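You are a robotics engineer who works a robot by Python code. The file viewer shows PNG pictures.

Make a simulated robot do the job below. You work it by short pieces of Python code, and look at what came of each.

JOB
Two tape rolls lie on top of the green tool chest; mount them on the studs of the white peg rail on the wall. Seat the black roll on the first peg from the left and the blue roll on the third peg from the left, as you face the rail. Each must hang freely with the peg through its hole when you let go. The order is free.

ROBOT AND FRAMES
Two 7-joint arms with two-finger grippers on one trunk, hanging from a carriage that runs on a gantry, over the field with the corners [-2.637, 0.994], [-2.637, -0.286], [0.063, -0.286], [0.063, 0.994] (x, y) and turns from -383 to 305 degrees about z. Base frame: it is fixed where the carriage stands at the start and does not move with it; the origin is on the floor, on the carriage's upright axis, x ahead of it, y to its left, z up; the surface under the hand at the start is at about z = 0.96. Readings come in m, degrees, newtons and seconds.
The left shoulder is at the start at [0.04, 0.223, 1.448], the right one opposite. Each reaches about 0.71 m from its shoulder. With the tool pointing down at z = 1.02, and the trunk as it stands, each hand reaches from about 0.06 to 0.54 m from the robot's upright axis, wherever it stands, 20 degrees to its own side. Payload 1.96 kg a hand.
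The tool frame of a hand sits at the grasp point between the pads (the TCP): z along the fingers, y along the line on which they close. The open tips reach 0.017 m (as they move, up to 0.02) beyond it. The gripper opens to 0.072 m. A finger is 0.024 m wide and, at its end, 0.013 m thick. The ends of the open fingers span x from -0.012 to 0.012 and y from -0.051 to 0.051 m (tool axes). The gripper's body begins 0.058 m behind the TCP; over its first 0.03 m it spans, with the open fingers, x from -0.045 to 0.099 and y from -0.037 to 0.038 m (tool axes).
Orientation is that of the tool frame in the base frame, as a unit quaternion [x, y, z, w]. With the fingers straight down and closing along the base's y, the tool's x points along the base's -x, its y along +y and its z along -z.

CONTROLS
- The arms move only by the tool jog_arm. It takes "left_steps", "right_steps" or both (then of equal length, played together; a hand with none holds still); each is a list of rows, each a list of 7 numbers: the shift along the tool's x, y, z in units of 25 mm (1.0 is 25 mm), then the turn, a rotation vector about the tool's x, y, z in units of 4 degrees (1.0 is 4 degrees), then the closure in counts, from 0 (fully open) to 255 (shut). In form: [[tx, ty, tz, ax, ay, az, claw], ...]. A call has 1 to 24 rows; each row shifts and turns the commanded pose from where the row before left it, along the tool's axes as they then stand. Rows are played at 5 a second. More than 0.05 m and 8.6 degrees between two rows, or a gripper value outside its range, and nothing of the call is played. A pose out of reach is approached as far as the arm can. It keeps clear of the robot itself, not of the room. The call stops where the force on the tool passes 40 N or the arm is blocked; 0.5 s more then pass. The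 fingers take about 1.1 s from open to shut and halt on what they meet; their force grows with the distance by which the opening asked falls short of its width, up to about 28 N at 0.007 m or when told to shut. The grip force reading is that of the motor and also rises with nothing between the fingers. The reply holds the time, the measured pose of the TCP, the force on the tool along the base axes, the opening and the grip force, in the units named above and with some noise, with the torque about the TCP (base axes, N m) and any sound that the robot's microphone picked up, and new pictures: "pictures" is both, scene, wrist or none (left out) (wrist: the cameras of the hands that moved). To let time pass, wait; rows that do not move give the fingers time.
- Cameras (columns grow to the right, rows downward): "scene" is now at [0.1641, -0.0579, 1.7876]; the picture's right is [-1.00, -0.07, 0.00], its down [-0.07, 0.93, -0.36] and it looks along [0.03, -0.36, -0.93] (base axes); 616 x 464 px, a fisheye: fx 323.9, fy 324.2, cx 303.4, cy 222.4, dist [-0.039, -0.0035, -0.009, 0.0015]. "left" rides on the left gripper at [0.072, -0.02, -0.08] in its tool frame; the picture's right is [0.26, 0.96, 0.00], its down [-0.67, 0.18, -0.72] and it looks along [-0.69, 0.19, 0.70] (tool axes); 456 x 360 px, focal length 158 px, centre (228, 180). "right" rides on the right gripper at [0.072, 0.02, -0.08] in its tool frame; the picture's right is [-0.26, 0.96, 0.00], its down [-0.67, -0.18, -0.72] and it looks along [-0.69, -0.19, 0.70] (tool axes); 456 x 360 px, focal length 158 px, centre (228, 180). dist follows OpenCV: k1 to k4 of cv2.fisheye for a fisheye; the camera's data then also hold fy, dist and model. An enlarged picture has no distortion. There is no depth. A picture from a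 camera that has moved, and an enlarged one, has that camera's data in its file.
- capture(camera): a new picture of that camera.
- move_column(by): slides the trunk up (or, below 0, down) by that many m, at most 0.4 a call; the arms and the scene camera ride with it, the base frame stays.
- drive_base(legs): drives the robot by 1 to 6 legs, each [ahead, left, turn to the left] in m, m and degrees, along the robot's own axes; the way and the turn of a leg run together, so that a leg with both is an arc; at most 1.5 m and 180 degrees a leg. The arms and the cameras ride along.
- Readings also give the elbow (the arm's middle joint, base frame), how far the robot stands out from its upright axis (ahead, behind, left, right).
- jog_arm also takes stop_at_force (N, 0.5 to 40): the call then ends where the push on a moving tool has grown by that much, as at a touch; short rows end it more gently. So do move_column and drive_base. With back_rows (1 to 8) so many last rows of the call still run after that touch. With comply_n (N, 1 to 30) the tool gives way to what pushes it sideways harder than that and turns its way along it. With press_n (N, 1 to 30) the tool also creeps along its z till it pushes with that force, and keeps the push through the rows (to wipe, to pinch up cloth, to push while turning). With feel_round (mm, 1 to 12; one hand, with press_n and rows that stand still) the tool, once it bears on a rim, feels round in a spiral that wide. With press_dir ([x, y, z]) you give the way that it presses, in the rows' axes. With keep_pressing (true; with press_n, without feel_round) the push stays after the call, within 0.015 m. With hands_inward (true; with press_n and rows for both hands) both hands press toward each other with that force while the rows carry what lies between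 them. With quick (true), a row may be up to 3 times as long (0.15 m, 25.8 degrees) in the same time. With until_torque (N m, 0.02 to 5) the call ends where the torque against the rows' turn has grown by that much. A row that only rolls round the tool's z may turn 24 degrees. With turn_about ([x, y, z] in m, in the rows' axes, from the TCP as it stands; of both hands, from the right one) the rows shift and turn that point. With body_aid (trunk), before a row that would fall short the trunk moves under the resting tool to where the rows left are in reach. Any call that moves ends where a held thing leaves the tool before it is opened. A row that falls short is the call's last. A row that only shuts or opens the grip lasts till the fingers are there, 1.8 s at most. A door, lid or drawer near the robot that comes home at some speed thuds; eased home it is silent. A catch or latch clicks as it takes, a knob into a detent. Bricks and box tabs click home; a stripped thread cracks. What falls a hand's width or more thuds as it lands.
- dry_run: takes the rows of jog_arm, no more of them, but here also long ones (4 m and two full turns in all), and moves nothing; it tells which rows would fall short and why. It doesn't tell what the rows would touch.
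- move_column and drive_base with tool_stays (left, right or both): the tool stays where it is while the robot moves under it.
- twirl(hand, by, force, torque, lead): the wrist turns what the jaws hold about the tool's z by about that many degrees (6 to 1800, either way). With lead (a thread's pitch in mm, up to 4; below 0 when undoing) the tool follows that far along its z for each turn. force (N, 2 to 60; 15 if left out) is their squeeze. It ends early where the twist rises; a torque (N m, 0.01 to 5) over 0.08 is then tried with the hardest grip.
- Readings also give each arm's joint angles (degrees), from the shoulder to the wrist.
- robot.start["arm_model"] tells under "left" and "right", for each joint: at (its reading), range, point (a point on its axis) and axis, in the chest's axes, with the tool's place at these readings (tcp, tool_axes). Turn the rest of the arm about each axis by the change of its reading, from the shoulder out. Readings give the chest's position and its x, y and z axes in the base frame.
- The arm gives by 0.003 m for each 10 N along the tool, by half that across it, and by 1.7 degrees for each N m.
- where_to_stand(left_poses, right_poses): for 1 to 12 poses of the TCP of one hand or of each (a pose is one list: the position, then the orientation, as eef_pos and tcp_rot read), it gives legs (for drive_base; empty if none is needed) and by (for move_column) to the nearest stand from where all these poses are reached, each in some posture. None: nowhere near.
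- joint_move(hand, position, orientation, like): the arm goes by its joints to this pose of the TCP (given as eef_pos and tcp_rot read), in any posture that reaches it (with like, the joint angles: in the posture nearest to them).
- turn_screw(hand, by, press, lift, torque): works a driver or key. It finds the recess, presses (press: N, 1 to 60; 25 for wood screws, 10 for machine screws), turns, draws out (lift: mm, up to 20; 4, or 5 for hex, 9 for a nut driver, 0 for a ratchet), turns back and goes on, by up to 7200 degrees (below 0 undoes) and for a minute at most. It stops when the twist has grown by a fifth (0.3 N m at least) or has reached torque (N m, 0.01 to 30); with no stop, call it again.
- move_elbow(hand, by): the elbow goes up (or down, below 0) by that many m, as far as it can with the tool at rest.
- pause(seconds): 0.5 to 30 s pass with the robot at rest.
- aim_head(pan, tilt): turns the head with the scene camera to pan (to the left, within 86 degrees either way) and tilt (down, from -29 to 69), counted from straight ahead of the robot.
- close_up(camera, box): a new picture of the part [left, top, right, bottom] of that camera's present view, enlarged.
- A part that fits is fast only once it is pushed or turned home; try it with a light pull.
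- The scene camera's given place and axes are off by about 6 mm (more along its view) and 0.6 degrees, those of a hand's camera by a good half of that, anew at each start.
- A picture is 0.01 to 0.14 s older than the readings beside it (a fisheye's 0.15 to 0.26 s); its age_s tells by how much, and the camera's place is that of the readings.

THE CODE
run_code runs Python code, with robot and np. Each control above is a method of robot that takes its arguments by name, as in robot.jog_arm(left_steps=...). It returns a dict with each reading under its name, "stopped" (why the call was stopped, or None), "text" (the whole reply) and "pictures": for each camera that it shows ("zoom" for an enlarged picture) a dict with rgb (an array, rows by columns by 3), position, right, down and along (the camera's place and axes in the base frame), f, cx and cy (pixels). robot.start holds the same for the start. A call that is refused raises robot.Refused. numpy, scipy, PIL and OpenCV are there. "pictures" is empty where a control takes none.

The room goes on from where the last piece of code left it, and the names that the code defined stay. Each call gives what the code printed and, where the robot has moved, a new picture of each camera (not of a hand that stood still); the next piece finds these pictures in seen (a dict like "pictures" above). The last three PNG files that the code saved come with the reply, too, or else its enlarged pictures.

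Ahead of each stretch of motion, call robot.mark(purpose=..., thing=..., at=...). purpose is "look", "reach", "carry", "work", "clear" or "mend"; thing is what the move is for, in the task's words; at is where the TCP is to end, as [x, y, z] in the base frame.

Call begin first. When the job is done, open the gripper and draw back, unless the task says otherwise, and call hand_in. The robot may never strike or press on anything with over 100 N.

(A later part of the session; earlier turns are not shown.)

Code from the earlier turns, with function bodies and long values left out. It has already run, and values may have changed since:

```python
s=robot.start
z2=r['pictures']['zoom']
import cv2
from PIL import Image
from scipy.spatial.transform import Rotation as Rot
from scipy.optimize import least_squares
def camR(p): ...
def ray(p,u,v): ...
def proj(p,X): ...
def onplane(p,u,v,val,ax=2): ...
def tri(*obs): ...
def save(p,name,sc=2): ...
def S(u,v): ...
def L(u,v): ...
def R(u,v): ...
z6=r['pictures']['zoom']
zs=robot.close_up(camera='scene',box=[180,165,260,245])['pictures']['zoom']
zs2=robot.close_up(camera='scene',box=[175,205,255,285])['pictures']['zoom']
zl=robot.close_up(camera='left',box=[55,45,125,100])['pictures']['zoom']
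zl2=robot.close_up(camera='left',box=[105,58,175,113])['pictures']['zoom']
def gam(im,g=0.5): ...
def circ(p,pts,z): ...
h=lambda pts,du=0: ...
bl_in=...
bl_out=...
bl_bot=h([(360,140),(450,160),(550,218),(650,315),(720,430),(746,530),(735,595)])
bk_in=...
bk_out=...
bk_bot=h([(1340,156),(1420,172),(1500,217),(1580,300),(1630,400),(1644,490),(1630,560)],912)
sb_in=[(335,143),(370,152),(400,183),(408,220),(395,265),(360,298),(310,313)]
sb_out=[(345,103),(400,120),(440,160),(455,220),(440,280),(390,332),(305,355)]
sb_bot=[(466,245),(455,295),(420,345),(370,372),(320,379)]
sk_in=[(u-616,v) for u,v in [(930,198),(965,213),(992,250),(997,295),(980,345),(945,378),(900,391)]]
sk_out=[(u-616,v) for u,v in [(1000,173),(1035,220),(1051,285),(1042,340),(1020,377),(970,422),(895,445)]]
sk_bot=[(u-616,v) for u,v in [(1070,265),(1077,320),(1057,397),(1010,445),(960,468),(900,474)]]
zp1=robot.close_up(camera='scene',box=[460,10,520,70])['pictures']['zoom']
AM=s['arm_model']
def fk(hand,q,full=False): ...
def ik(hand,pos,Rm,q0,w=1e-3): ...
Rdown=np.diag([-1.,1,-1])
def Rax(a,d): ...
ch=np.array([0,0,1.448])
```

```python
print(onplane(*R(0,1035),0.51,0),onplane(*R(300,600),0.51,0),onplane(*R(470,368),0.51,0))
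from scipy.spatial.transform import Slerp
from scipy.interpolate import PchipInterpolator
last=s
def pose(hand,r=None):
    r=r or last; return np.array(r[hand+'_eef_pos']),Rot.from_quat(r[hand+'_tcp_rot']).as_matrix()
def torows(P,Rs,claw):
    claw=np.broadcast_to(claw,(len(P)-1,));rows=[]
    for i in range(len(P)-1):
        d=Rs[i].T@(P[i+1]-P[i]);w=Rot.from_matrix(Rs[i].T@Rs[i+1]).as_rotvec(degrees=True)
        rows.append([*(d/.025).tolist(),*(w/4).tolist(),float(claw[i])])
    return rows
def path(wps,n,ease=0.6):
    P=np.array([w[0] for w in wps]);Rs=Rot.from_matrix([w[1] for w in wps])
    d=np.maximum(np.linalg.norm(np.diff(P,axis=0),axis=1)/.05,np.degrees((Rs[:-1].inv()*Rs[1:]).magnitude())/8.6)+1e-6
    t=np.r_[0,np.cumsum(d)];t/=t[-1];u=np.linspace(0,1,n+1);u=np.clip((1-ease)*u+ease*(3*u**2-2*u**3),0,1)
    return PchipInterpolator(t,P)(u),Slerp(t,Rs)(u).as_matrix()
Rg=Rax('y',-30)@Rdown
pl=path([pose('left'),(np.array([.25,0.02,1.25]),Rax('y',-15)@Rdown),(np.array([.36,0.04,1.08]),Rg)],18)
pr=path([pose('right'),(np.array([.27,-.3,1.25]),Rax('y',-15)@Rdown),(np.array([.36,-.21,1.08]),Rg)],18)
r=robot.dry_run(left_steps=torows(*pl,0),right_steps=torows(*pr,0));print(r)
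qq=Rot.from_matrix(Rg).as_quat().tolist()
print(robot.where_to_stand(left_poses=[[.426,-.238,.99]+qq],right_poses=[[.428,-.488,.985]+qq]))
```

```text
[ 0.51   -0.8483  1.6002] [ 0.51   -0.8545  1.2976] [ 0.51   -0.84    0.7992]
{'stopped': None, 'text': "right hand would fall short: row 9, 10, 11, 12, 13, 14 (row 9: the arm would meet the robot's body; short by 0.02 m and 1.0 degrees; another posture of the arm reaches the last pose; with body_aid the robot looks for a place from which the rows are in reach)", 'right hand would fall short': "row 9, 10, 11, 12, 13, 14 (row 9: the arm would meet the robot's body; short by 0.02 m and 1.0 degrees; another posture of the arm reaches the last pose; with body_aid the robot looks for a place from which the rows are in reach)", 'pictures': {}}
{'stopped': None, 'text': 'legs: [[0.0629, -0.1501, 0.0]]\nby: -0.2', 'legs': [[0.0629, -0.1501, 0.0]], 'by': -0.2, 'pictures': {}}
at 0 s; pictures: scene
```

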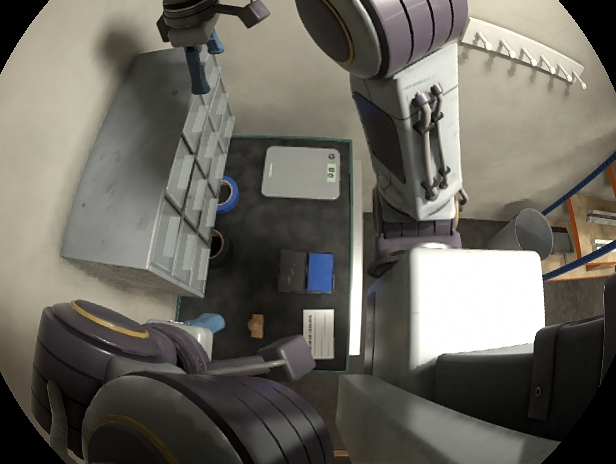

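```python
def leg(x,y,hd):
    x0,y0,h0=last['robot x, y, heading'];th=np.radians(hd-h0)
    d=Rax('z',-h0)[:2,:2]@np.array([x-x0,y-y0])
    if abs(th)>1e-4: d=np.linalg.solve(np.array([[np.sin(th),np.cos(th)-1],[1-np.cos(th),np.sin(th)]])/th,d)
    return [float(d[0]),float(d[1]),float(hd-h0)]
robot.mark(purpose='reach',thing='black roll and blue roll',at=[0.426,-0.238,0.99])
last=r1=robot.drive_base(legs=[leg(-0.11,-0.24,-8)]);print(r1['text'])
S1=r1['pictures']['scene']
if not r1['stopped']:
    last=r2=robot.move_column(by=-0.12);print(r2['text'])
```

```text
clock: 2.0
left_eef_pos: [0.1353, -0.3078, 1.4932]
left_tcp_rot: [0.069, 0.998, 0.0, 0.0]
left_ft_force: [0.1, -0.1, -0.3]
left_ft_torque: [0.02, -0.01, -0.01]
left_gripper_width: 0.0721
left_gripper_force: 0.0
left_joint angles: [161.9, -3.8, 73.3, 89.7, 62.5, -71.7, 11.4]
left_elbow: [0.0408, -0.083, 1.6937]
right_eef_pos: [0.1476, -0.6815, 1.5061]
right_tcp_rot: [0.07, 0.998, 0.0, 0.0]
right_ft_force: [-0.4, 0.2, 0.8]
right_ft_torque: [-0.01, 0.03, 0.02]
right_gripper_width: 0.072
right_gripper_force: 0.0
right_joint angles: [163.7, -0.1, -55.0, 87.1, -64.3, -75.2, 9.6]
right_elbow: [-0.0183, -0.503, 1.6941]
trunk travel left (down, up): [-0.771, 0.069]
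robot x, y, heading: [-0.1111, -0.2396, -7.8]
stands out: [0.361, 0.094, 0.277, 0.451]
chest position: [-0.1103, -0.242, 1.4479]
chest axes: [[0.9902, -0.1396, 0.0], [0.1396, 0.9902, 0.0001], [0.0, -0.0001, 1.0]]
head pan, tilt: [-85.9, 68.8]
clock: 4.0
left_eef_pos: [0.1355, -0.3089, 1.3724]
left_tcp_rot: [0.069, 0.998, 0.0, 0.0]
left_ft_force: [-0.5, 0.3, -1.0]
left_ft_torque: [-0.03, 0.02, 0.01]
left_gripper_width: 0.0721
left_gripper_force: 0.1
left_joint angles: [162.1, -3.8, 73.0, 89.8, 62.0, -71.8, 11.6]
left_elbow: [0.0418, -0.0853, 1.5704]
right_eef_pos: [0.1457, -0.6818, 1.3882]
right_tcp_rot: [0.071, 0.998, 0.0, 0.0]
right_ft_force: [0.4, 0.0, 0.3]
right_ft_torque: [0.01, 0.02, 0.0]
right_gripper_width: 0.072
right_gripper_force: 0.0
right_joint angles: [164.0, 0.0, -54.7, 87.1, -63.8, -75.4, 9.4]
right_elbow: [-0.0186, -0.5036, 1.5736]
trunk travel left (down, up): [-0.651, 0.189]
robot x, y, heading: [-0.1113, -0.2399, -7.8]
stands out: [0.362, 0.094, 0.277, 0.451]
chest position: [-0.1102, -0.2426, 1.3278]
chest axes: [[0.9902, -0.1397, 0.0001], [0.1397, 0.9902, 0.0], [-0.0001, 0.0, 1.0]]
head pan, tilt: [-85.9, 68.8]
at 4 s; pictures: scene, right, left
```

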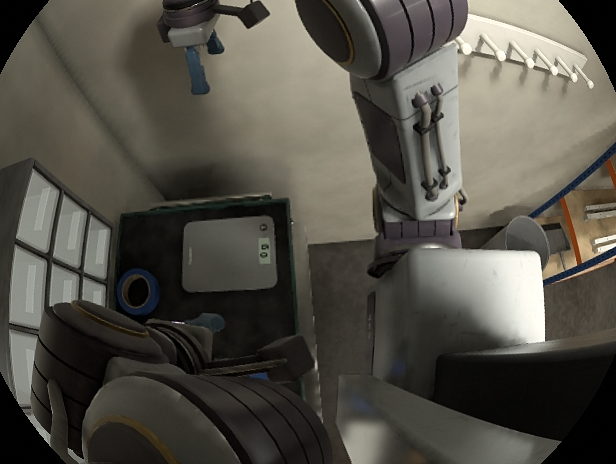

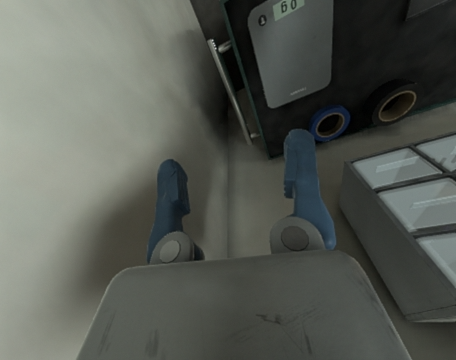

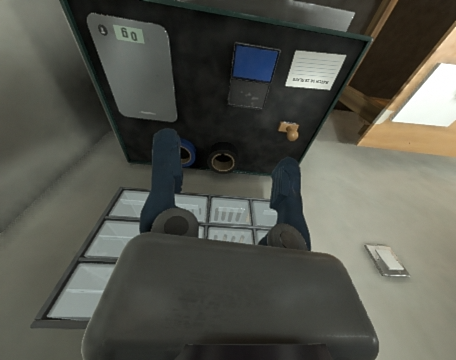

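```python
S2,L2,R2=seen['scene'],seen['left'],seen['right']
def cu(cam,box): return robot.close_up(camera=cam,box=[int(b) for b in box])['pictures']['zoom']
zb=cu('scene',[100,255,175,330]); zp4=cu('scene',[450,15,550,115])
zr=cu('right',[305,65,425,160]); zl3=cu('left',[165,120,250,187])
Image.fromarray(np.hstack([gam(zb['rgb'],.5),zp4['rgb']])).save('a.png')
save(np.hstack([gam(zr['rgb'],.45),gam(zl3['rgb'],.45)]),'b.png',2)
```

```text
at 4 s; pictures: a.png, b.png
```

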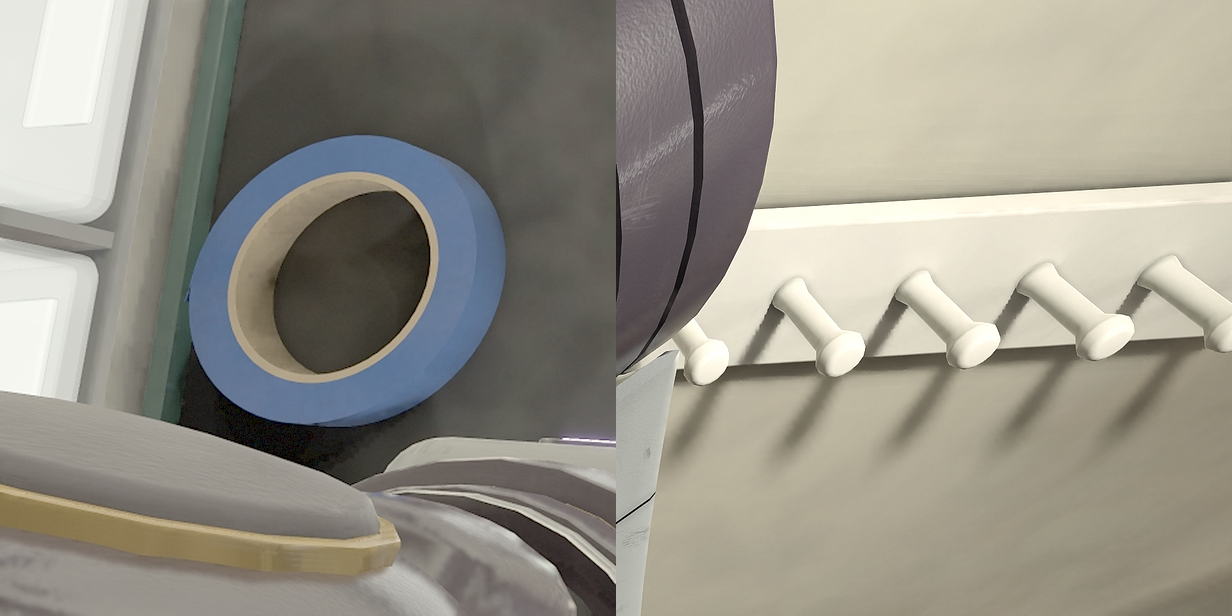

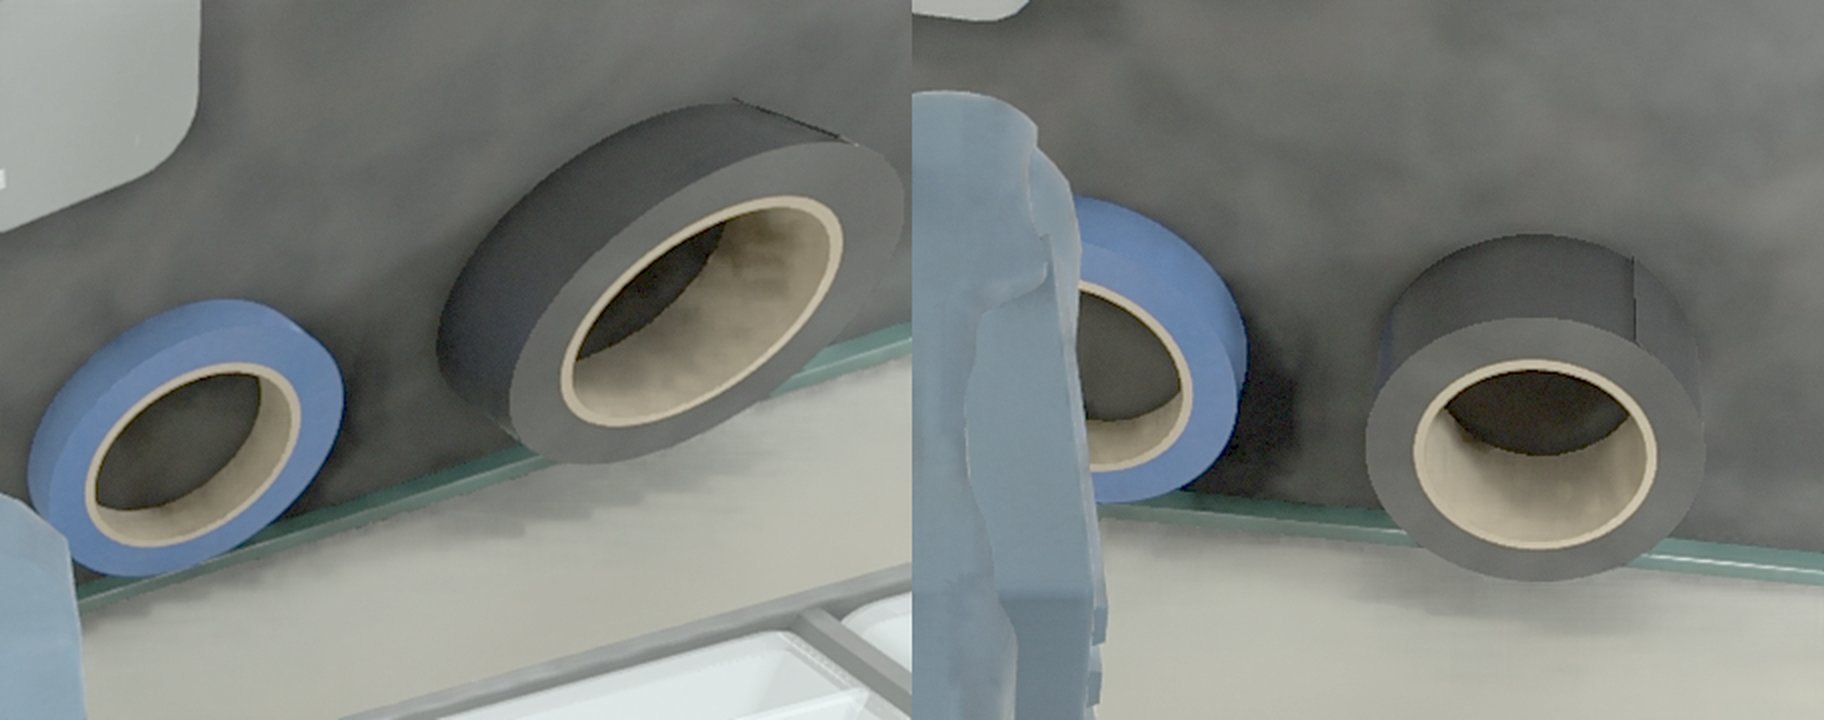

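```python
zb_in=[(350,179),(400,192),(428,235),(420,295),(380,350),(315,374),(265,360),(237,305),(250,245),(295,196)]
zb_out=[(360,135),(440,160),(477,235),(460,315),(400,390),(300,425),(225,395),(190,310),(215,225),(280,160)]
zb_bot=[(490,200),(506,260),(490,325),(450,380)]
zr_bin=h([(235,372),(280,385),(291,420),(260,480),(200,527),(145,539),(105,522),(96,485),(125,428),(180,385)])
zr_kin=h([(790,207),(828,235),(805,295),(740,360),(670,405),(615,418),(578,400),(577,358),(630,287),(725,220)])
zr_kbot=h([(700,105),(620,130),(530,190),(465,265),(437,345)])
zl_kin=h([(1535,369),(1600,383),(1640,425),(1640,485),(1595,527),(1535,541),(1470,522),(1425,460),(1445,403),(1490,376)],912)
zl_kout=h([(1535,318),(1636,345),(1704,450),(1655,545),(1535,581),(1425,547),(1366,445),(1410,360)],912)
zl_kbot=h([(1535,235),(1600,245),(1470,245),(1410,283),(1660,278)],912)
def mfit(obs,x0,fix=None):
    def f(a):
        if fix is not None: a=np.array([a[0] if v is None else v for v in fix])
        return np.concatenate([[np.hypot(*(onplane(p,u,v,a[2])[:2]-a[:2]))-a[3] for u,v in pts] for p,pts in obs])
    r=least_squares(f,x0);return r.x,np.sqrt((r.fun**2).mean()).round(4)
print('blue',mfit([(zb,zb_in),(zr,zr_bin),(zl,bl_in),(zs,sb_in)],[.43,-.44,1,.038]))
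print('black',mfit([(zl3,zl_kin),(zr,zr_kin),(zl2,bk_in),(zs2,sk_in)],[.43,-.29,1,.038]))
print(circ(zb,zb_in,.996),circ(zb,zb_out,.996),circ(zr,zr_bin,.996),sep='\n')
print(circ(zl3,zl_kin,1.008),circ(zl3,zl_kout,1.008),circ(zr,zr_kin,1.008),sep='\n')
c=circ(zb,zb_out,.996)[0];print('blue bottom',mfit([(zb,zb_bot)],[.96],[c[0],c[1],None,c[2]]))
c=circ(zl3,zl_kout,1.008)[0];print('black bottom',mfit([(zl3,zl_kbot)],[.96],[c[0],c[1],None,c[2]]))
for a,b in(((225,419),(709-616,364)),((396,425),(843-616,356)),((570,430),(977-616,348)),((343,348),(790-616,295)),((506,353),(912-616,287))):
    print('peg',tri((zp1,*a),(zp4,*b)))
print('scale',tri(S(526,390),L(216,75),R(630,165),(S2,184,290),(L2,175,121),(R2,330,84)))
print('stamp',tri((z6,253,446),L(613,190),(L2,293,136)))
Rg=Rax('y',-30)@Rdown
GL=np.array([.426,-.238,.99]);GR=np.array([.428,-.4875,.984])
back=np.array([-.055,0,.085])
pl=path([pose('left'),(np.array([.23,-.26,1.17]),Rax('z',-4)@Rax('y',-20)@Rdown),(GL+back,Rg)],16)
pr=path([pose('right'),(np.array([.23,-.56,1.17]),Rax('z',-4)@Rax('y',-20)@Rdown),(GR+back,Rg)],16)
print(robot.dry_run(left_steps=torows(*pl,0),right_steps=torows(*pr,0))['text'])
```

```text
blue (array([ 0.4284, -0.4436,  0.9876,  0.0373]), np.float64(0.002))
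black (array([ 0.4233, -0.2866,  1.0116,  0.0367]), np.float64(0.0025))
(array([ 0.4245, -0.4397,  0.037 ]), np.float64(0.0008634749203453029))
(array([ 0.424 , -0.4395,  0.0547]), np.float64(0.0009312167145727676))
(array([ 0.4211, -0.4484,  0.0366]), np.float64(0.0016111672775621852))
(array([ 0.4272, -0.2904,  0.0374]), np.float64(0.0006060485167912119))
(array([ 0.4275, -0.2905,  0.057 ]), np.float64(0.0001806021172670383))
(array([ 0.4247, -0.2825,  0.0366]), np.float64(0.0031157001323872946))
blue bottom (array([0.9718]), np.float64(0.0001))
black bottom (array([0.9594]), np.float64(0.0005))
peg (array([-0.2609, -0.7289,  1.3748]), [0.0006, 0.0006])
peg (array([-0.3471, -0.7368,  1.3705]), [0.0009, 0.0009])
peg (array([-0.431 , -0.7395,  1.3698]), [0.0012, 0.0012])
peg (array([-0.3357, -0.7946,  1.3698]), [0.0011, 0.0011])
peg (array([-0.4284, -0.8114,  1.361 ]), [0.0013, 0.0013])
scale (array([ 0.3019, -0.4488,  0.9833]), [0.0053, 0.0017, 0.0056, 0.0041, 0.004, 0.0033])
stamp (array([ 0.2839, -0.0898,  1.0219]), [0.0049, 0.0034, 0.0021])
every row is in reach
at 4 s; pictures: scene
```

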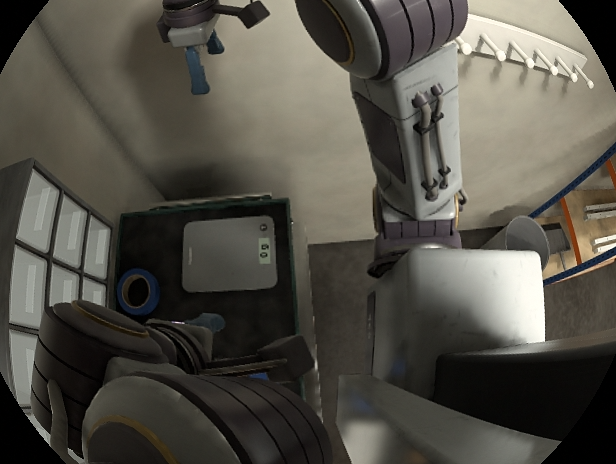

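```python
RgL=Rax('y',-40)@Rdown;RgR=Rax('y',-31)@Rdown
pl=path([pose('left'),(np.array([.235,-.26,1.17]),Rax('z',-3)@Rax('y',-25)@Rdown),(np.array([.35,-.24,1.06]),RgL)],15)
pr=path([pose('right'),(np.array([.235,-.56,1.17]),Rax('z',-3)@Rax('y',-20)@Rdown),(np.array([.345,-.49,1.045]),RgR)],15)
a=dict(left_steps=torows(*pl,0),right_steps=torows(*pr,0))
t=robot.dry_run(**a)['text'];print(t)
if t.startswith('every'):
    robot.mark(purpose='reach',thing='black roll and blue roll',at=[0.35,-0.24,1.06])
    last=robot.jog_arm(**a);print(last['text'])
    robot.mark(purpose='look',thing='black roll and blue roll',at=[0.35,-0.24,1.06])
    last=robot.aim_head(pan=-5,tilt=48)
```

```text
every row is in reach
clock: 8.0
left_eef_pos: [0.3496, -0.238, 1.0594]
left_tcp_rot: [0.001, 0.94, 0.0, 0.342]
left_ft_force: [-0.5, -0.1, 0.3]
left_ft_torque: [-0.03, 0.0, 0.0]
left_gripper_width: 0.0721
left_gripper_force: 0.0
left_joint angles: [115.6, -10.1, 37.3, 100.2, 47.1, 19.9, 25.3]
left_elbow: [0.1879, -0.1214, 1.4146]
right_eef_pos: [0.3446, -0.4895, 1.0438]
right_tcp_rot: [0.0, 0.964, 0.001, 0.266]
right_ft_force: [-0.6, -0.2, 0.3]
right_ft_torque: [0.0, 0.0, 0.01]
right_gripper_width: 0.072
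right_gripper_force: 0.1
right_joint angles: [120.8, -11.0, -5.7, 100.4, -10.1, 10.8, 2.3]
right_elbow: [0.1374, -0.4576, 1.4339]
left joints allow a turn about the tool's z of: [200.0, -170.0]
right joints allow a turn about the tool's z of: [220.0, -180.0]
trunk travel left (down, up): [-0.651, 0.189]
robot x, y, heading: [-0.1113, -0.2399, -7.8]
stands out: [0.512, 0.094, 0.282, 0.282]
chest position: [-0.1103, -0.2426, 1.3275]
chest axes: [[0.9902, -0.1397, 0.0], [0.1397, 0.9902, 0.0], [0.0, 0.0, 1.0]]
head pan, tilt: [-85.9, 68.8]
at 10 s; pictures: scene, right, left
```

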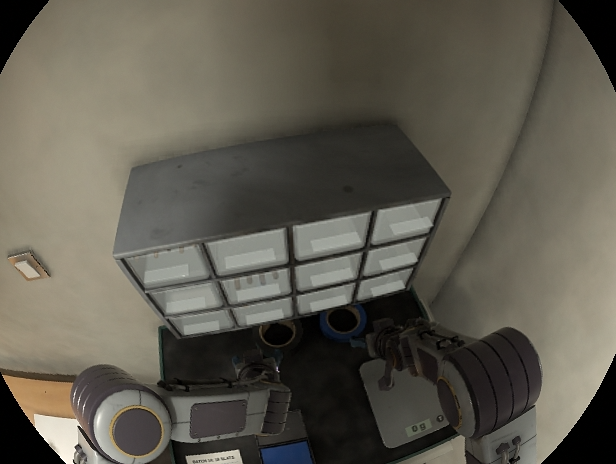

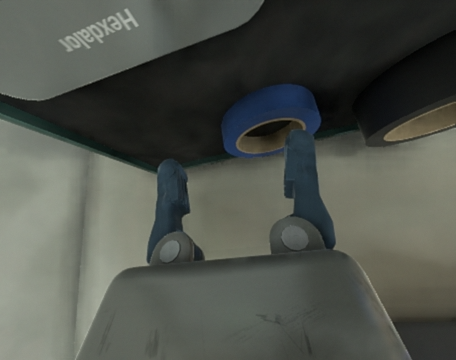

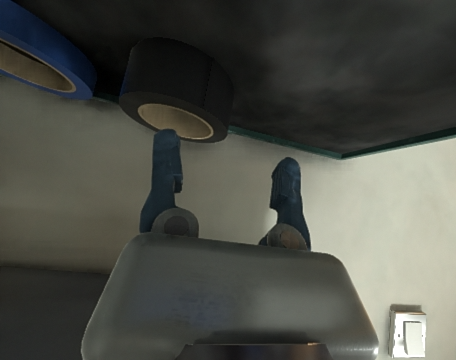

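```python
S3,L3,R3=seen['scene'],seen['left'],seen['right']
def chest(r=None):
    r=r or last;return np.array(r['chest position']),np.array(r['chest axes']).T
def simarm(hand,P,Rs,q=None,verbose=True):
    c,C=chest();q=np.array(last[hand+'_joint angles']) if q is None else q
    for p,Rm in zip(P,Rs):
        q,e=ik(hand,C.T@(p-c),C.T@Rm,q);pts=fk(hand,q,True)[2]@C.T+c
        seg=np.vstack([np.linspace(pts[3],pts[4],10),np.linspace(pts[4],pts[5],6)])
        d1=np.hypot(np.maximum(0.35-seg[:,0],0),np.maximum(1.22-seg[:,2],0)).min()
        d2=np.hypot(np.maximum(0.335-seg[:,0],0),np.maximum(1.24-seg[:,2],0)).min()
        if verbose: print(p,q.round(0),round(e,3),'elbow',pts[3].round(3),'clr',round(d1,3),round(d2,3))
    return q
simarm('left',*path([pose('left'),(np.array([.405,-.24,1.035]),RgL),(np.array([.426,-.24,.992]),RgL)],5))
simarm('right',*path([pose('right'),(np.array([.41,-.488,1.012]),RgR),(np.array([.428,-.488,.982]),RgR)],5))
def ring(c,r,z,n=60): 
    a=np.linspace(0,2*np.pi,n);return np.c_[c[0]+r*np.cos(a),c[1]+r*np.sin(a),np.full(n,z)]
def over(p,sets,g=.5,sc=2):
    im=cv2.resize(gam(p['rgb'],g),None,fx=sc,fy=sc,interpolation=cv2.INTER_CUBIC)
    for X in sets:
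        for u,v in proj(p,X): cv2.circle(im,(int(round((u+.5)*sc-.5)),int(round((v+.5)*sc-.5))),1,(255,0,0),-1)
    return im
zl4=cu('left',[100,25,255,150]);zr4=cu('right',[205,70,335,172])
bk=(.426,-.288);bl=(.428,-.4425)
Image.fromarray(np.hstack([over(zl4,[ring(bk,.0575,.96),ring(bk,.0575,1.008),ring(bk,.038,1.008)]),over(zr4,[ring(bl,.0555,.96),ring(bl,.0555,.984),ring(bl,.038,.984)])])).save('a.png')
z=cu('scene',[220,280,450,440]);save(gam(z['rgb'],.6),'b.png',2)
```

```text
[ 0.3499 -0.2379  1.0596] [116. -10.  37. 100.  47.  20.  25.] 0.0 elbow [ 0.188 -0.122  1.417] clr 0.115 0.107
[ 0.3672 -0.2387  1.0561] [114. -10.  36.  96.  45.  19.  22.] 0.0 elbow [ 0.191 -0.121  1.411] clr 0.099 0.093
[ 0.3907 -0.2397  1.0459] [111. -10.  33.  89.  42.  17.  17.] 0.0 elbow [ 0.195 -0.121  1.396] clr 0.081 0.076
[ 0.4094 -0.24    1.0301] [107. -11.  31.  81.  39.  15.  14.] 0.0 elbow [ 0.199 -0.124  1.377] clr 0.071 0.066
[ 0.4212 -0.24    1.0085] [102. -11.  28.  75.  37.  14.  12.] 0.0 elbow [ 0.201 -0.127  1.354] clr 0.071 0.066
[ 0.426 -0.24   0.992] [ 98. -12.  27.  70.  35.  14.  10.] 0.0 elbow [ 0.202 -0.13   1.338] clr 0.074 0.07
[ 0.3449 -0.4897  1.044 ] [121. -11.  -6. 101. -10.  11.   3.] 0.0 elbow [ 0.136 -0.454  1.436] clr 0.098 0.091
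[ 0.3618 -0.4891  1.0403] [119. -11.  -6.  95.  -9.   8.   3.] 0.0 elbow [ 0.141 -0.456  1.426] clr 0.083 0.077
[ 0.3854 -0.4884  1.0303] [114. -11.  -6.  87.  -9.   4.   4.] 0.0 elbow [ 0.148 -0.458  1.407] clr 0.067 0.062
[ 0.4068 -0.488   1.015 ] [108. -10.  -6.  77.  -8.   1.   4.] 0.0 elbow [ 0.154 -0.462  1.382] clr 0.057 0.054
[ 0.4212 -0.488   0.9967] [103.  -9.  -6.  69.  -7.  -2.   4.] 0.0 elbow [ 0.159 -0.466  1.356] clr 0.056 0.055
[ 0.428 -0.488  0.982] [98. -9. -7. 63. -7. -4.  4.] 0.0 elbow [ 0.16  -0.468  1.337] clr 0.06 0.062
at 10 s; pictures: a.png, b.png
```

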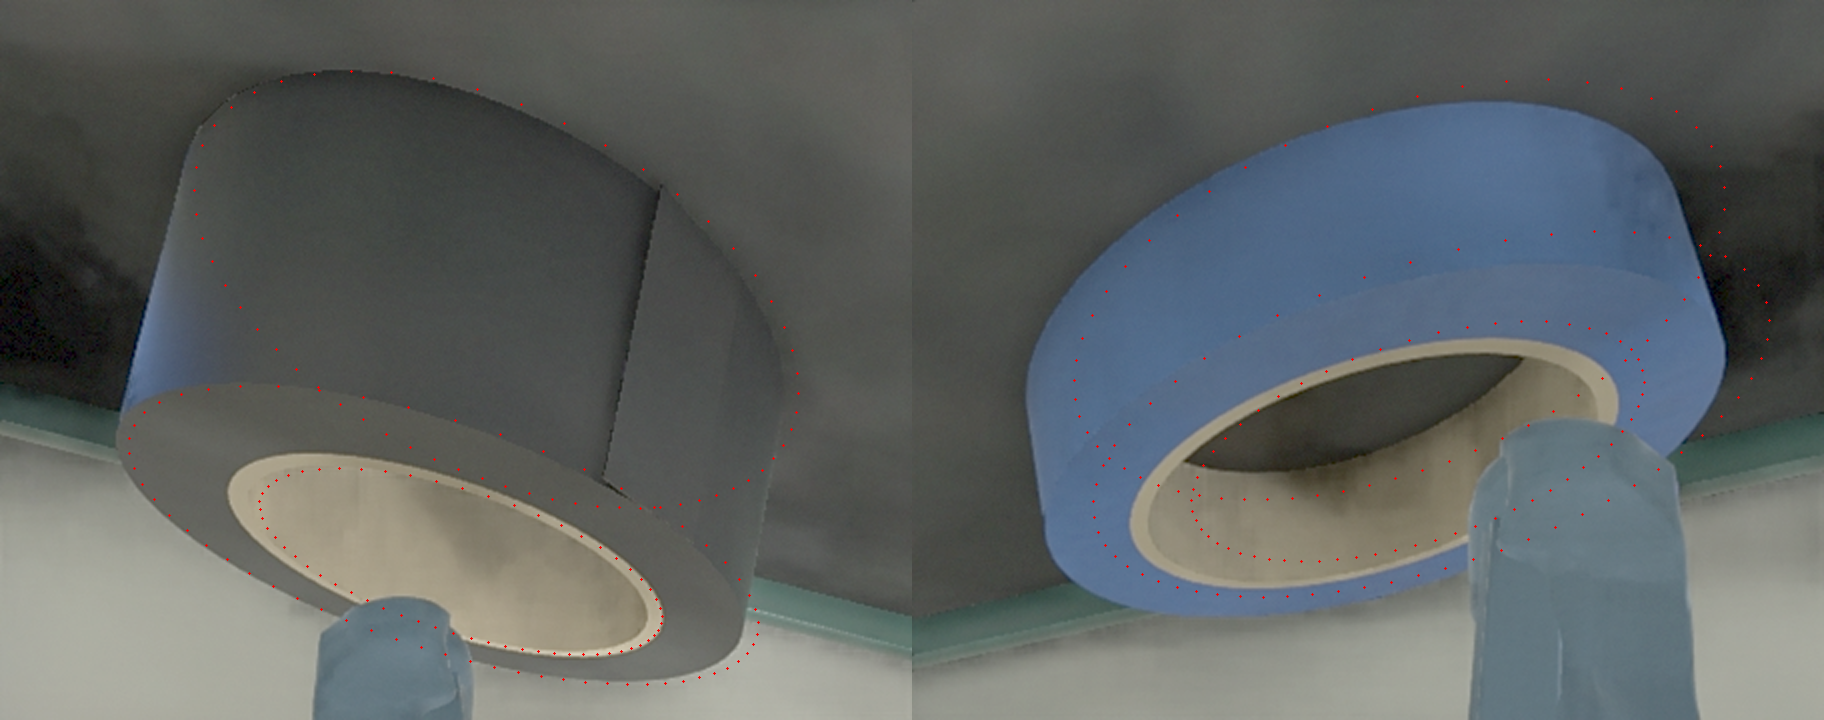

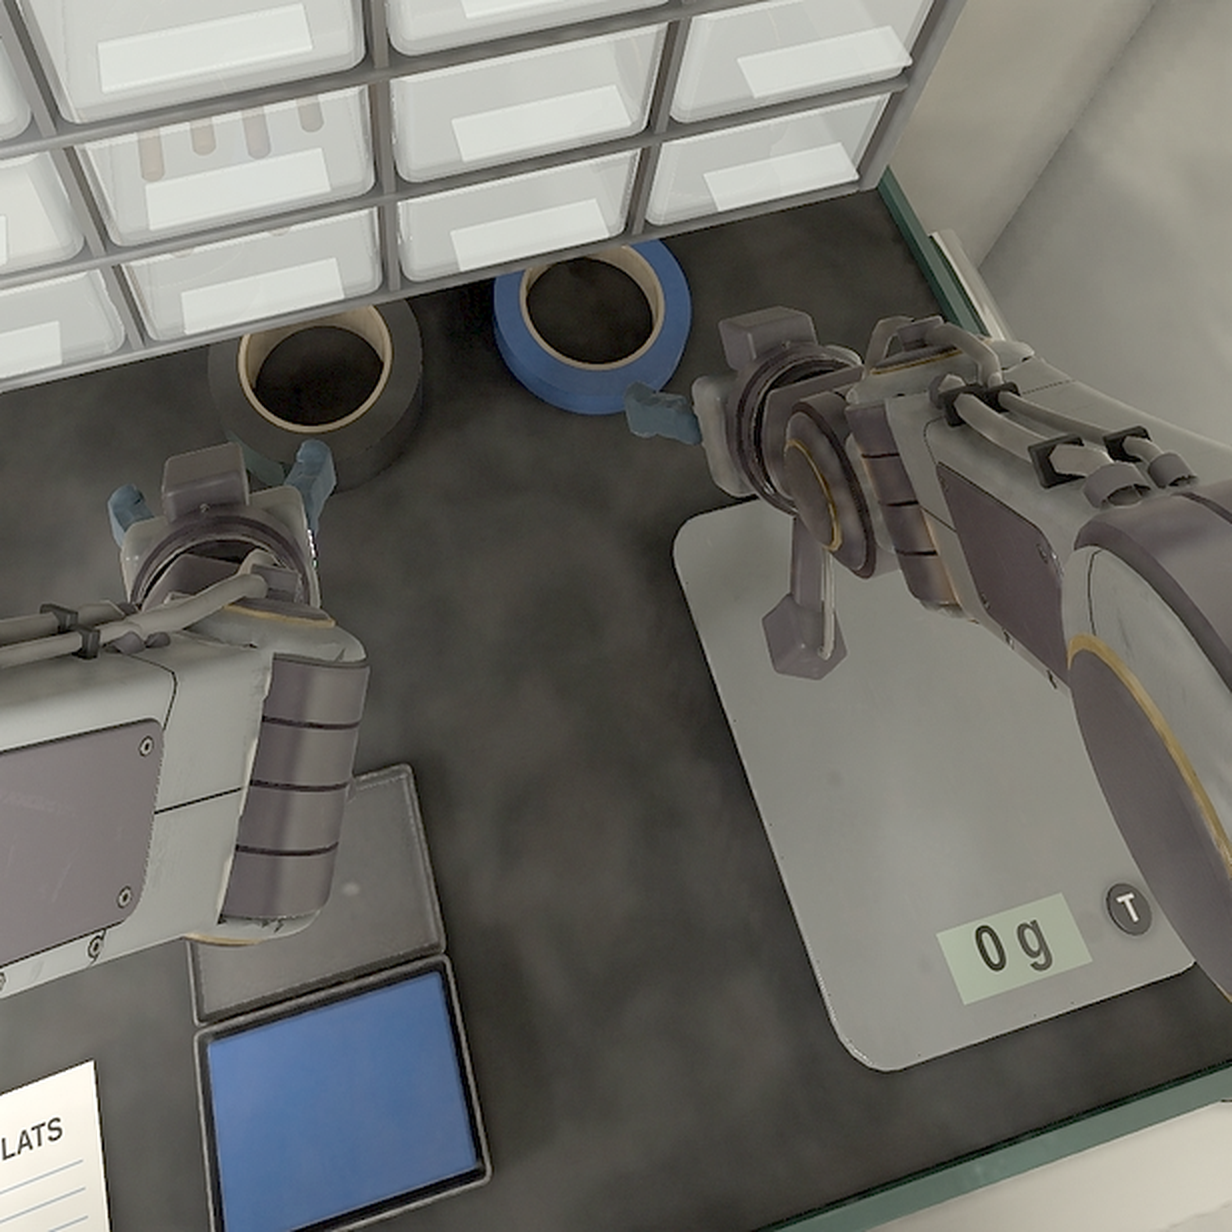

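```python
b_in=h([(1480,353),(1400,362),(1300,393),(1210,443),(1148,525),(1190,568),(1280,579),(1380,565),(1460,537),(1597,405),(1560,366)],912)
b_out=h([(1550,264),(1400,279),(1280,315),(1150,390),(1045,525),(1090,597),(1230,616),(1370,595),(1465,567),(1725,355),(1690,440)],912)
b_bot=h([(1490,101),(1600,119),(1380,114),(1260,153),(1140,222),(1060,305),(1027,390)],912)
for z in(.982,.984,.986,.988): print(z,circ(zr4,b_in,z),circ(zr4,b_out,z))
for z in(.958,.96,.962): print(z,circ(zr4,b_bot,z))
k_in=h([(325,467),(420,477),(520,509),(600,556),(646,615),(575,650),(490,642),(350,596),(275,545),(248,497)])
k_out=h([(250,382),(380,396),(500,432),(603,480),(700,548),(744,625),(690,672),(600,681),(490,663),(340,608),(200,541),(117,440)])
k_bot=h([(340,70),(430,81),(540,114),(660,186),(745,272),(260,86),(200,128)])
for z in(1.006,1.008,1.01): print(z,circ(zl4,k_in,z),circ(zl4,k_out,z))
for z in(.958,.96,.962): print(z,circ(zl4,k_bot,z))
robot.mark(purpose='reach',thing='blue roll',at=[0.345,-0.49,1.045])
last=robot.move_elbow(hand='right',by=-0.2);print(last['text'])
robot.mark(purpose='reach',thing='black roll',at=[0.35,-0.24,1.06])
last=robot.move_elbow(hand='left',by=-0.17);print(last['text'])
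```

```text
0.982 (array([ 0.4379, -0.449 ,  0.0396]), np.float64(0.000988622874304776)) (array([ 0.4372, -0.4494,  0.059 ]), np.float64(0.002304286690985244))
0.984 (array([ 0.4337, -0.4495,  0.0388]), np.float64(0.0009674305285677642)) (array([ 0.433 , -0.4499,  0.0578]), np.float64(0.002254891480799881))
0.986 (array([ 0.4295, -0.45  ,  0.0379]), np.float64(0.0009462381829170169)) (array([ 0.4288, -0.4504,  0.0565]), np.float64(0.0022054962704880846))
0.988 (array([ 0.4253, -0.4505,  0.0371]), np.float64(0.000925045837138351)) (array([ 0.4246, -0.4509,  0.0552]), np.float64(0.0021561010600740435))
0.958 (array([ 0.4342, -0.4495,  0.0584]), np.float64(0.00011435829705856021))
0.96 (array([ 0.431 , -0.4499,  0.0574]), np.float64(0.00011240845399525246))
0.962 (array([ 0.4277, -0.4503,  0.0564]), np.float64(0.0001104586108964592))
1.006 (array([ 0.4314, -0.2916,  0.0387]), np.float64(0.0008567704986059202)) (array([ 0.4293, -0.2899,  0.0577]), np.float64(0.00450292816374355))
1.008 (array([ 0.426 , -0.2906,  0.0376]), np.float64(0.0008324649525760508)) (array([ 0.424 , -0.289 ,  0.0561]), np.float64(0.0043751855213889496))
1.01 (array([ 0.4207, -0.2897,  0.0365]), np.float64(0.0008081594061775735)) (array([ 0.4187, -0.2881,  0.0544]), np.float64(0.004247442878226176))
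0.958 (array([ 0.4302, -0.2898,  0.0591]), np.float64(0.0002567245228947551))
0.96 (array([ 0.4271, -0.2893,  0.0581]), np.float64(0.00025239161957366085))
0.962 (array([ 0.4239, -0.2887,  0.0571]), np.float64(0.00024805871631176923))
clock: 12.3
left_eef_pos: [0.3499, -0.2379, 1.0597]
left_tcp_rot: [0.001, 0.94, 0.0, 0.342]
left_ft_force: [-0.4, -0.5, -0.4]
left_ft_torque: [0.06, -0.02, -0.01]
left_gripper_width: 0.0721
left_gripper_force: 0.1
left_joint angles: [115.6, -10.1, 37.2, 100.2, 47.0, 19.9, 25.3]
left_elbow: [0.1879, -0.1214, 1.4146]
right_eef_pos: [0.3458, -0.4898, 1.0439]
right_tcp_rot: [0.0, 0.964, 0.002, 0.266]
right_ft_force: [-0.6, -0.6, 0.4]
right_ft_torque: [-0.02, 0.01, -0.01]
right_gripper_width: 0.072
right_gripper_force: 0.1
right_joint angles: [71.0, 40.9, 100.6, 94.0, 62.3, 33.6, -57.5]
right_elbow: [0.0788, -0.6452, 1.2627]
right hand out of reach, approached as far as the arm can: row 1
trunk travel left (down, up): [-0.651, 0.189]
robot x, y, heading: [-0.1113, -0.2399, -7.8]
stands out: [0.512, 0.094, 0.282, 0.44]
chest position: [-0.1103, -0.2426, 1.3274]
chest axes: [[0.9902, -0.1397, 0.0], [0.1397, 0.9902, 0.0], [0.0, 0.0, 1.0]]
head pan, tilt: [-5.1, 48.0]
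clock: 13.8
left_eef_pos: [0.3496, -0.2378, 1.0597]
left_tcp_rot: [0.001, 0.94, 0.001, 0.34]
left_ft_force: [0.3, -0.1, -0.2]
left_ft_torque: [0.02, -0.02, -0.03]
left_gripper_width: 0.0721
left_gripper_force: 0.0
left_joint angles: [79.4, 12.8, 88.3, 92.4, 84.0, 50.2, -3.9]
left_elbow: [0.218, -0.0336, 1.2761]
left hand out of reach, approached as far as the arm can: row 1
right_eef_pos: [0.3462, -0.4906, 1.0443]
right_tcp_rot: [0.0, 0.963, 0.002, 0.268]
right_ft_force: [-0.4, 0.3, -0.5]
right_ft_torque: [-0.01, 0.01, 0.02]
right_gripper_width: 0.072
right_gripper_force: 0.0
right_joint angles: [71.1, 40.9, 100.5, 94.1, 62.2, 33.7, -57.4]
right_elbow: [0.0781, -0.6453, 1.2635]
trunk travel left (down, up): [-0.651, 0.189]
robot x, y, heading: [-0.1113, -0.2399, -7.8]
stands out: [0.512, 0.094, 0.306, 0.44]
chest position: [-0.1103, -0.2426, 1.3274]
chest axes: [[0.9902, -0.1397, 0.0], [0.1397, 0.9902, 0.0], [0.0, 0.0, 1.0]]
head pan, tilt: [-5.1, 48.0]
at 14 s; pictures: scene
```

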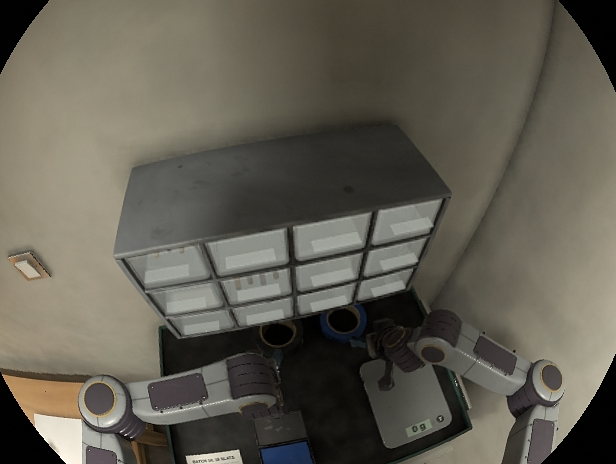

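```python
bk=np.array([.4268,-.2898]);bl=np.array([.429,-.449])
yL,yR=-15,6
RgL=Rax('z',yL)@Rax('y',-39)@Rdown;RgR=Rax('z',yR)@Rax('y',-31)@Rdown
GL=np.r_[bk,.992]+Rax('z',yL)@np.array([-.001,.0475,0]);GR=np.r_[bl,.9825]+Rax('z',yR)@np.array([-.004,-.0465,0])
pl=path([pose('left'),(GL+Rax('z',yL)@np.array([-.024,0,.043]),RgL),(GL,RgL)],9)
pr=path([pose('right'),(GR+Rax('z',yR)@np.array([-.016,0,.030]),RgR),(GR,RgR)],9)
simarm('left',*pl);simarm('right',*pr)
a=dict(left_steps=torows(*pl,0),right_steps=torows(*pr,0))
print(robot.dry_run(**a)['text'])
print('scale',onplane(R3,37,100,.983),onplane(R3,37,100,.978), onplane(S3,368,362,.98),onplane(R3,140,72,.983),onplane(R3,140,72,.978))
zz=cu('scene',[335,300,445,410])
p,Rm=pose('right')
box=np.array([[x,y,z] for x in(.072,.099) for y in(.02,) for z in(-.058,-.08,-.10)])@Rm.T+p
Image.fromarray(over(zz,[box,np.array([[0,.036,z] for z in(-.02,-.01,0,.01,.017)])@Rm.T+p],.6)).save('a.png')
```

```text
[ 0.3496 -0.2378  1.0597] [80. 13. 87. 93. 83. 50. -3.] 0.0 elbow [ 0.218 -0.033  1.281] clr 0.099 0.084
[ 0.3577 -0.2377  1.0593] [80. 14. 87. 92. 79. 49. -9.] 0.0 elbow [ 0.219 -0.027  1.283] clr 0.092 0.077
[ 0.3695 -0.2376  1.0575] [ 81.  16.  86.  91.  73.  47. -16.] 0.0 elbow [ 0.219 -0.019  1.285] clr 0.082 0.067
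[ 0.3831 -0.2375  1.0535] [ 81.  18.  84.  89.  66.  45. -25.] 0.0 elbow [ 0.219 -0.011  1.287] clr 0.07 0.055
[ 0.3969 -0.2375  1.0471] [ 82.  19.  82.  87.  58.  42. -34.] 0.0 elbow [ 0.218 -0.005  1.287] clr 0.059 0.044
[ 0.4096 -0.2374  1.039 ] [ 82.  20.  80.  84.  52.  38. -42.] 0.0 elbow [ 0.218 -0.001  1.286] clr 0.048 0.034
[ 0.4204 -0.2378  1.0294] [ 81.  19.  78.  80.  47.  36. -46.] 0.0 elbow [ 0.218 -0.003  1.283] clr 0.04 0.03
[ 0.4288 -0.2398  1.0153] [ 80.  18.  77.  75.  43.  34. -49.] 0.0 elbow [ 0.217 -0.011  1.276] clr 0.036 0.035
[ 0.4347 -0.2421  1.0016] [ 78.  16.  76.  71.  40.  33. -51.] 0.0 elbow [ 0.216 -0.018  1.269] clr 0.039 0.045
[ 0.4381 -0.2437  0.992 ] [ 77.  14.  75.  68.  38.  32. -52.] 0.0 elbow [ 0.215 -0.024  1.263] clr 0.044 0.052
[ 0.3462 -0.4906  1.0443] [ 71.  41. 101.  94.  62.  34. -57.] 0.0 elbow [ 0.08  -0.646  1.263] clr 0.097 0.086
[ 0.3545 -0.4918  1.0432] [ 71.  40. 100.  92.  61.  33. -60.] 0.0 elbow [ 0.083 -0.643  1.263] clr 0.089 0.079
[ 0.3665 -0.4935  1.0406] [ 72.  39. 100.  87.  59.  31. -63.] 0.0 elbow [ 0.087 -0.638  1.263] clr 0.078 0.069
[ 0.3802 -0.4951  1.0357] [ 72.  37.  99.  82.  57.  29. -68.] 0.0 elbow [ 0.093 -0.631  1.262] clr 0.067 0.059
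[ 0.3937 -0.4964  1.0286] [ 72.  34.  98.  77.  54.  26. -72.] 0.0 elbow [ 0.099 -0.623  1.26 ] clr 0.058 0.051
[ 0.4057 -0.4972  1.02  ] [ 72.  32.  97.  71.  52.  24. -76.] 0.0 elbow [ 0.105 -0.614  1.258] clr 0.051 0.045
[ 0.4154 -0.4973  1.011 ] [ 72.  30.  96.  65.  49.  21. -80.] 0.0 elbow [ 0.11  -0.605  1.255] clr 0.047 0.042
[ 0.4226 -0.4969  1.0002] [ 71.  27.  95.  61.  47.  20. -82.] 0.0 elbow [ 0.115 -0.595  1.251] clr 0.046 0.045
[ 0.4273 -0.4963  0.9897] [ 70.  25.  95.  57.  45.  18. -83.] 0.0 elbow [ 0.118 -0.586  1.247] clr 0.047 0.051
[ 0.4299 -0.4957  0.9825] [ 70.  24.  94.  54.  44.  18. -84.] 0.0 elbow [ 0.12  -0.581  1.244] clr 0.05 0.057
every row is in reach
scale [ 0.301  -0.6022  0.983 ] [ 0.3042 -0.6092  0.978 ] [ 0.3037 -0.4755  0.98  ] [ 0.3065 -0.5292  0.983 ] [ 0.31   -0.5322  0.978 ]
at 14 s; pictures: scene, a.png
```

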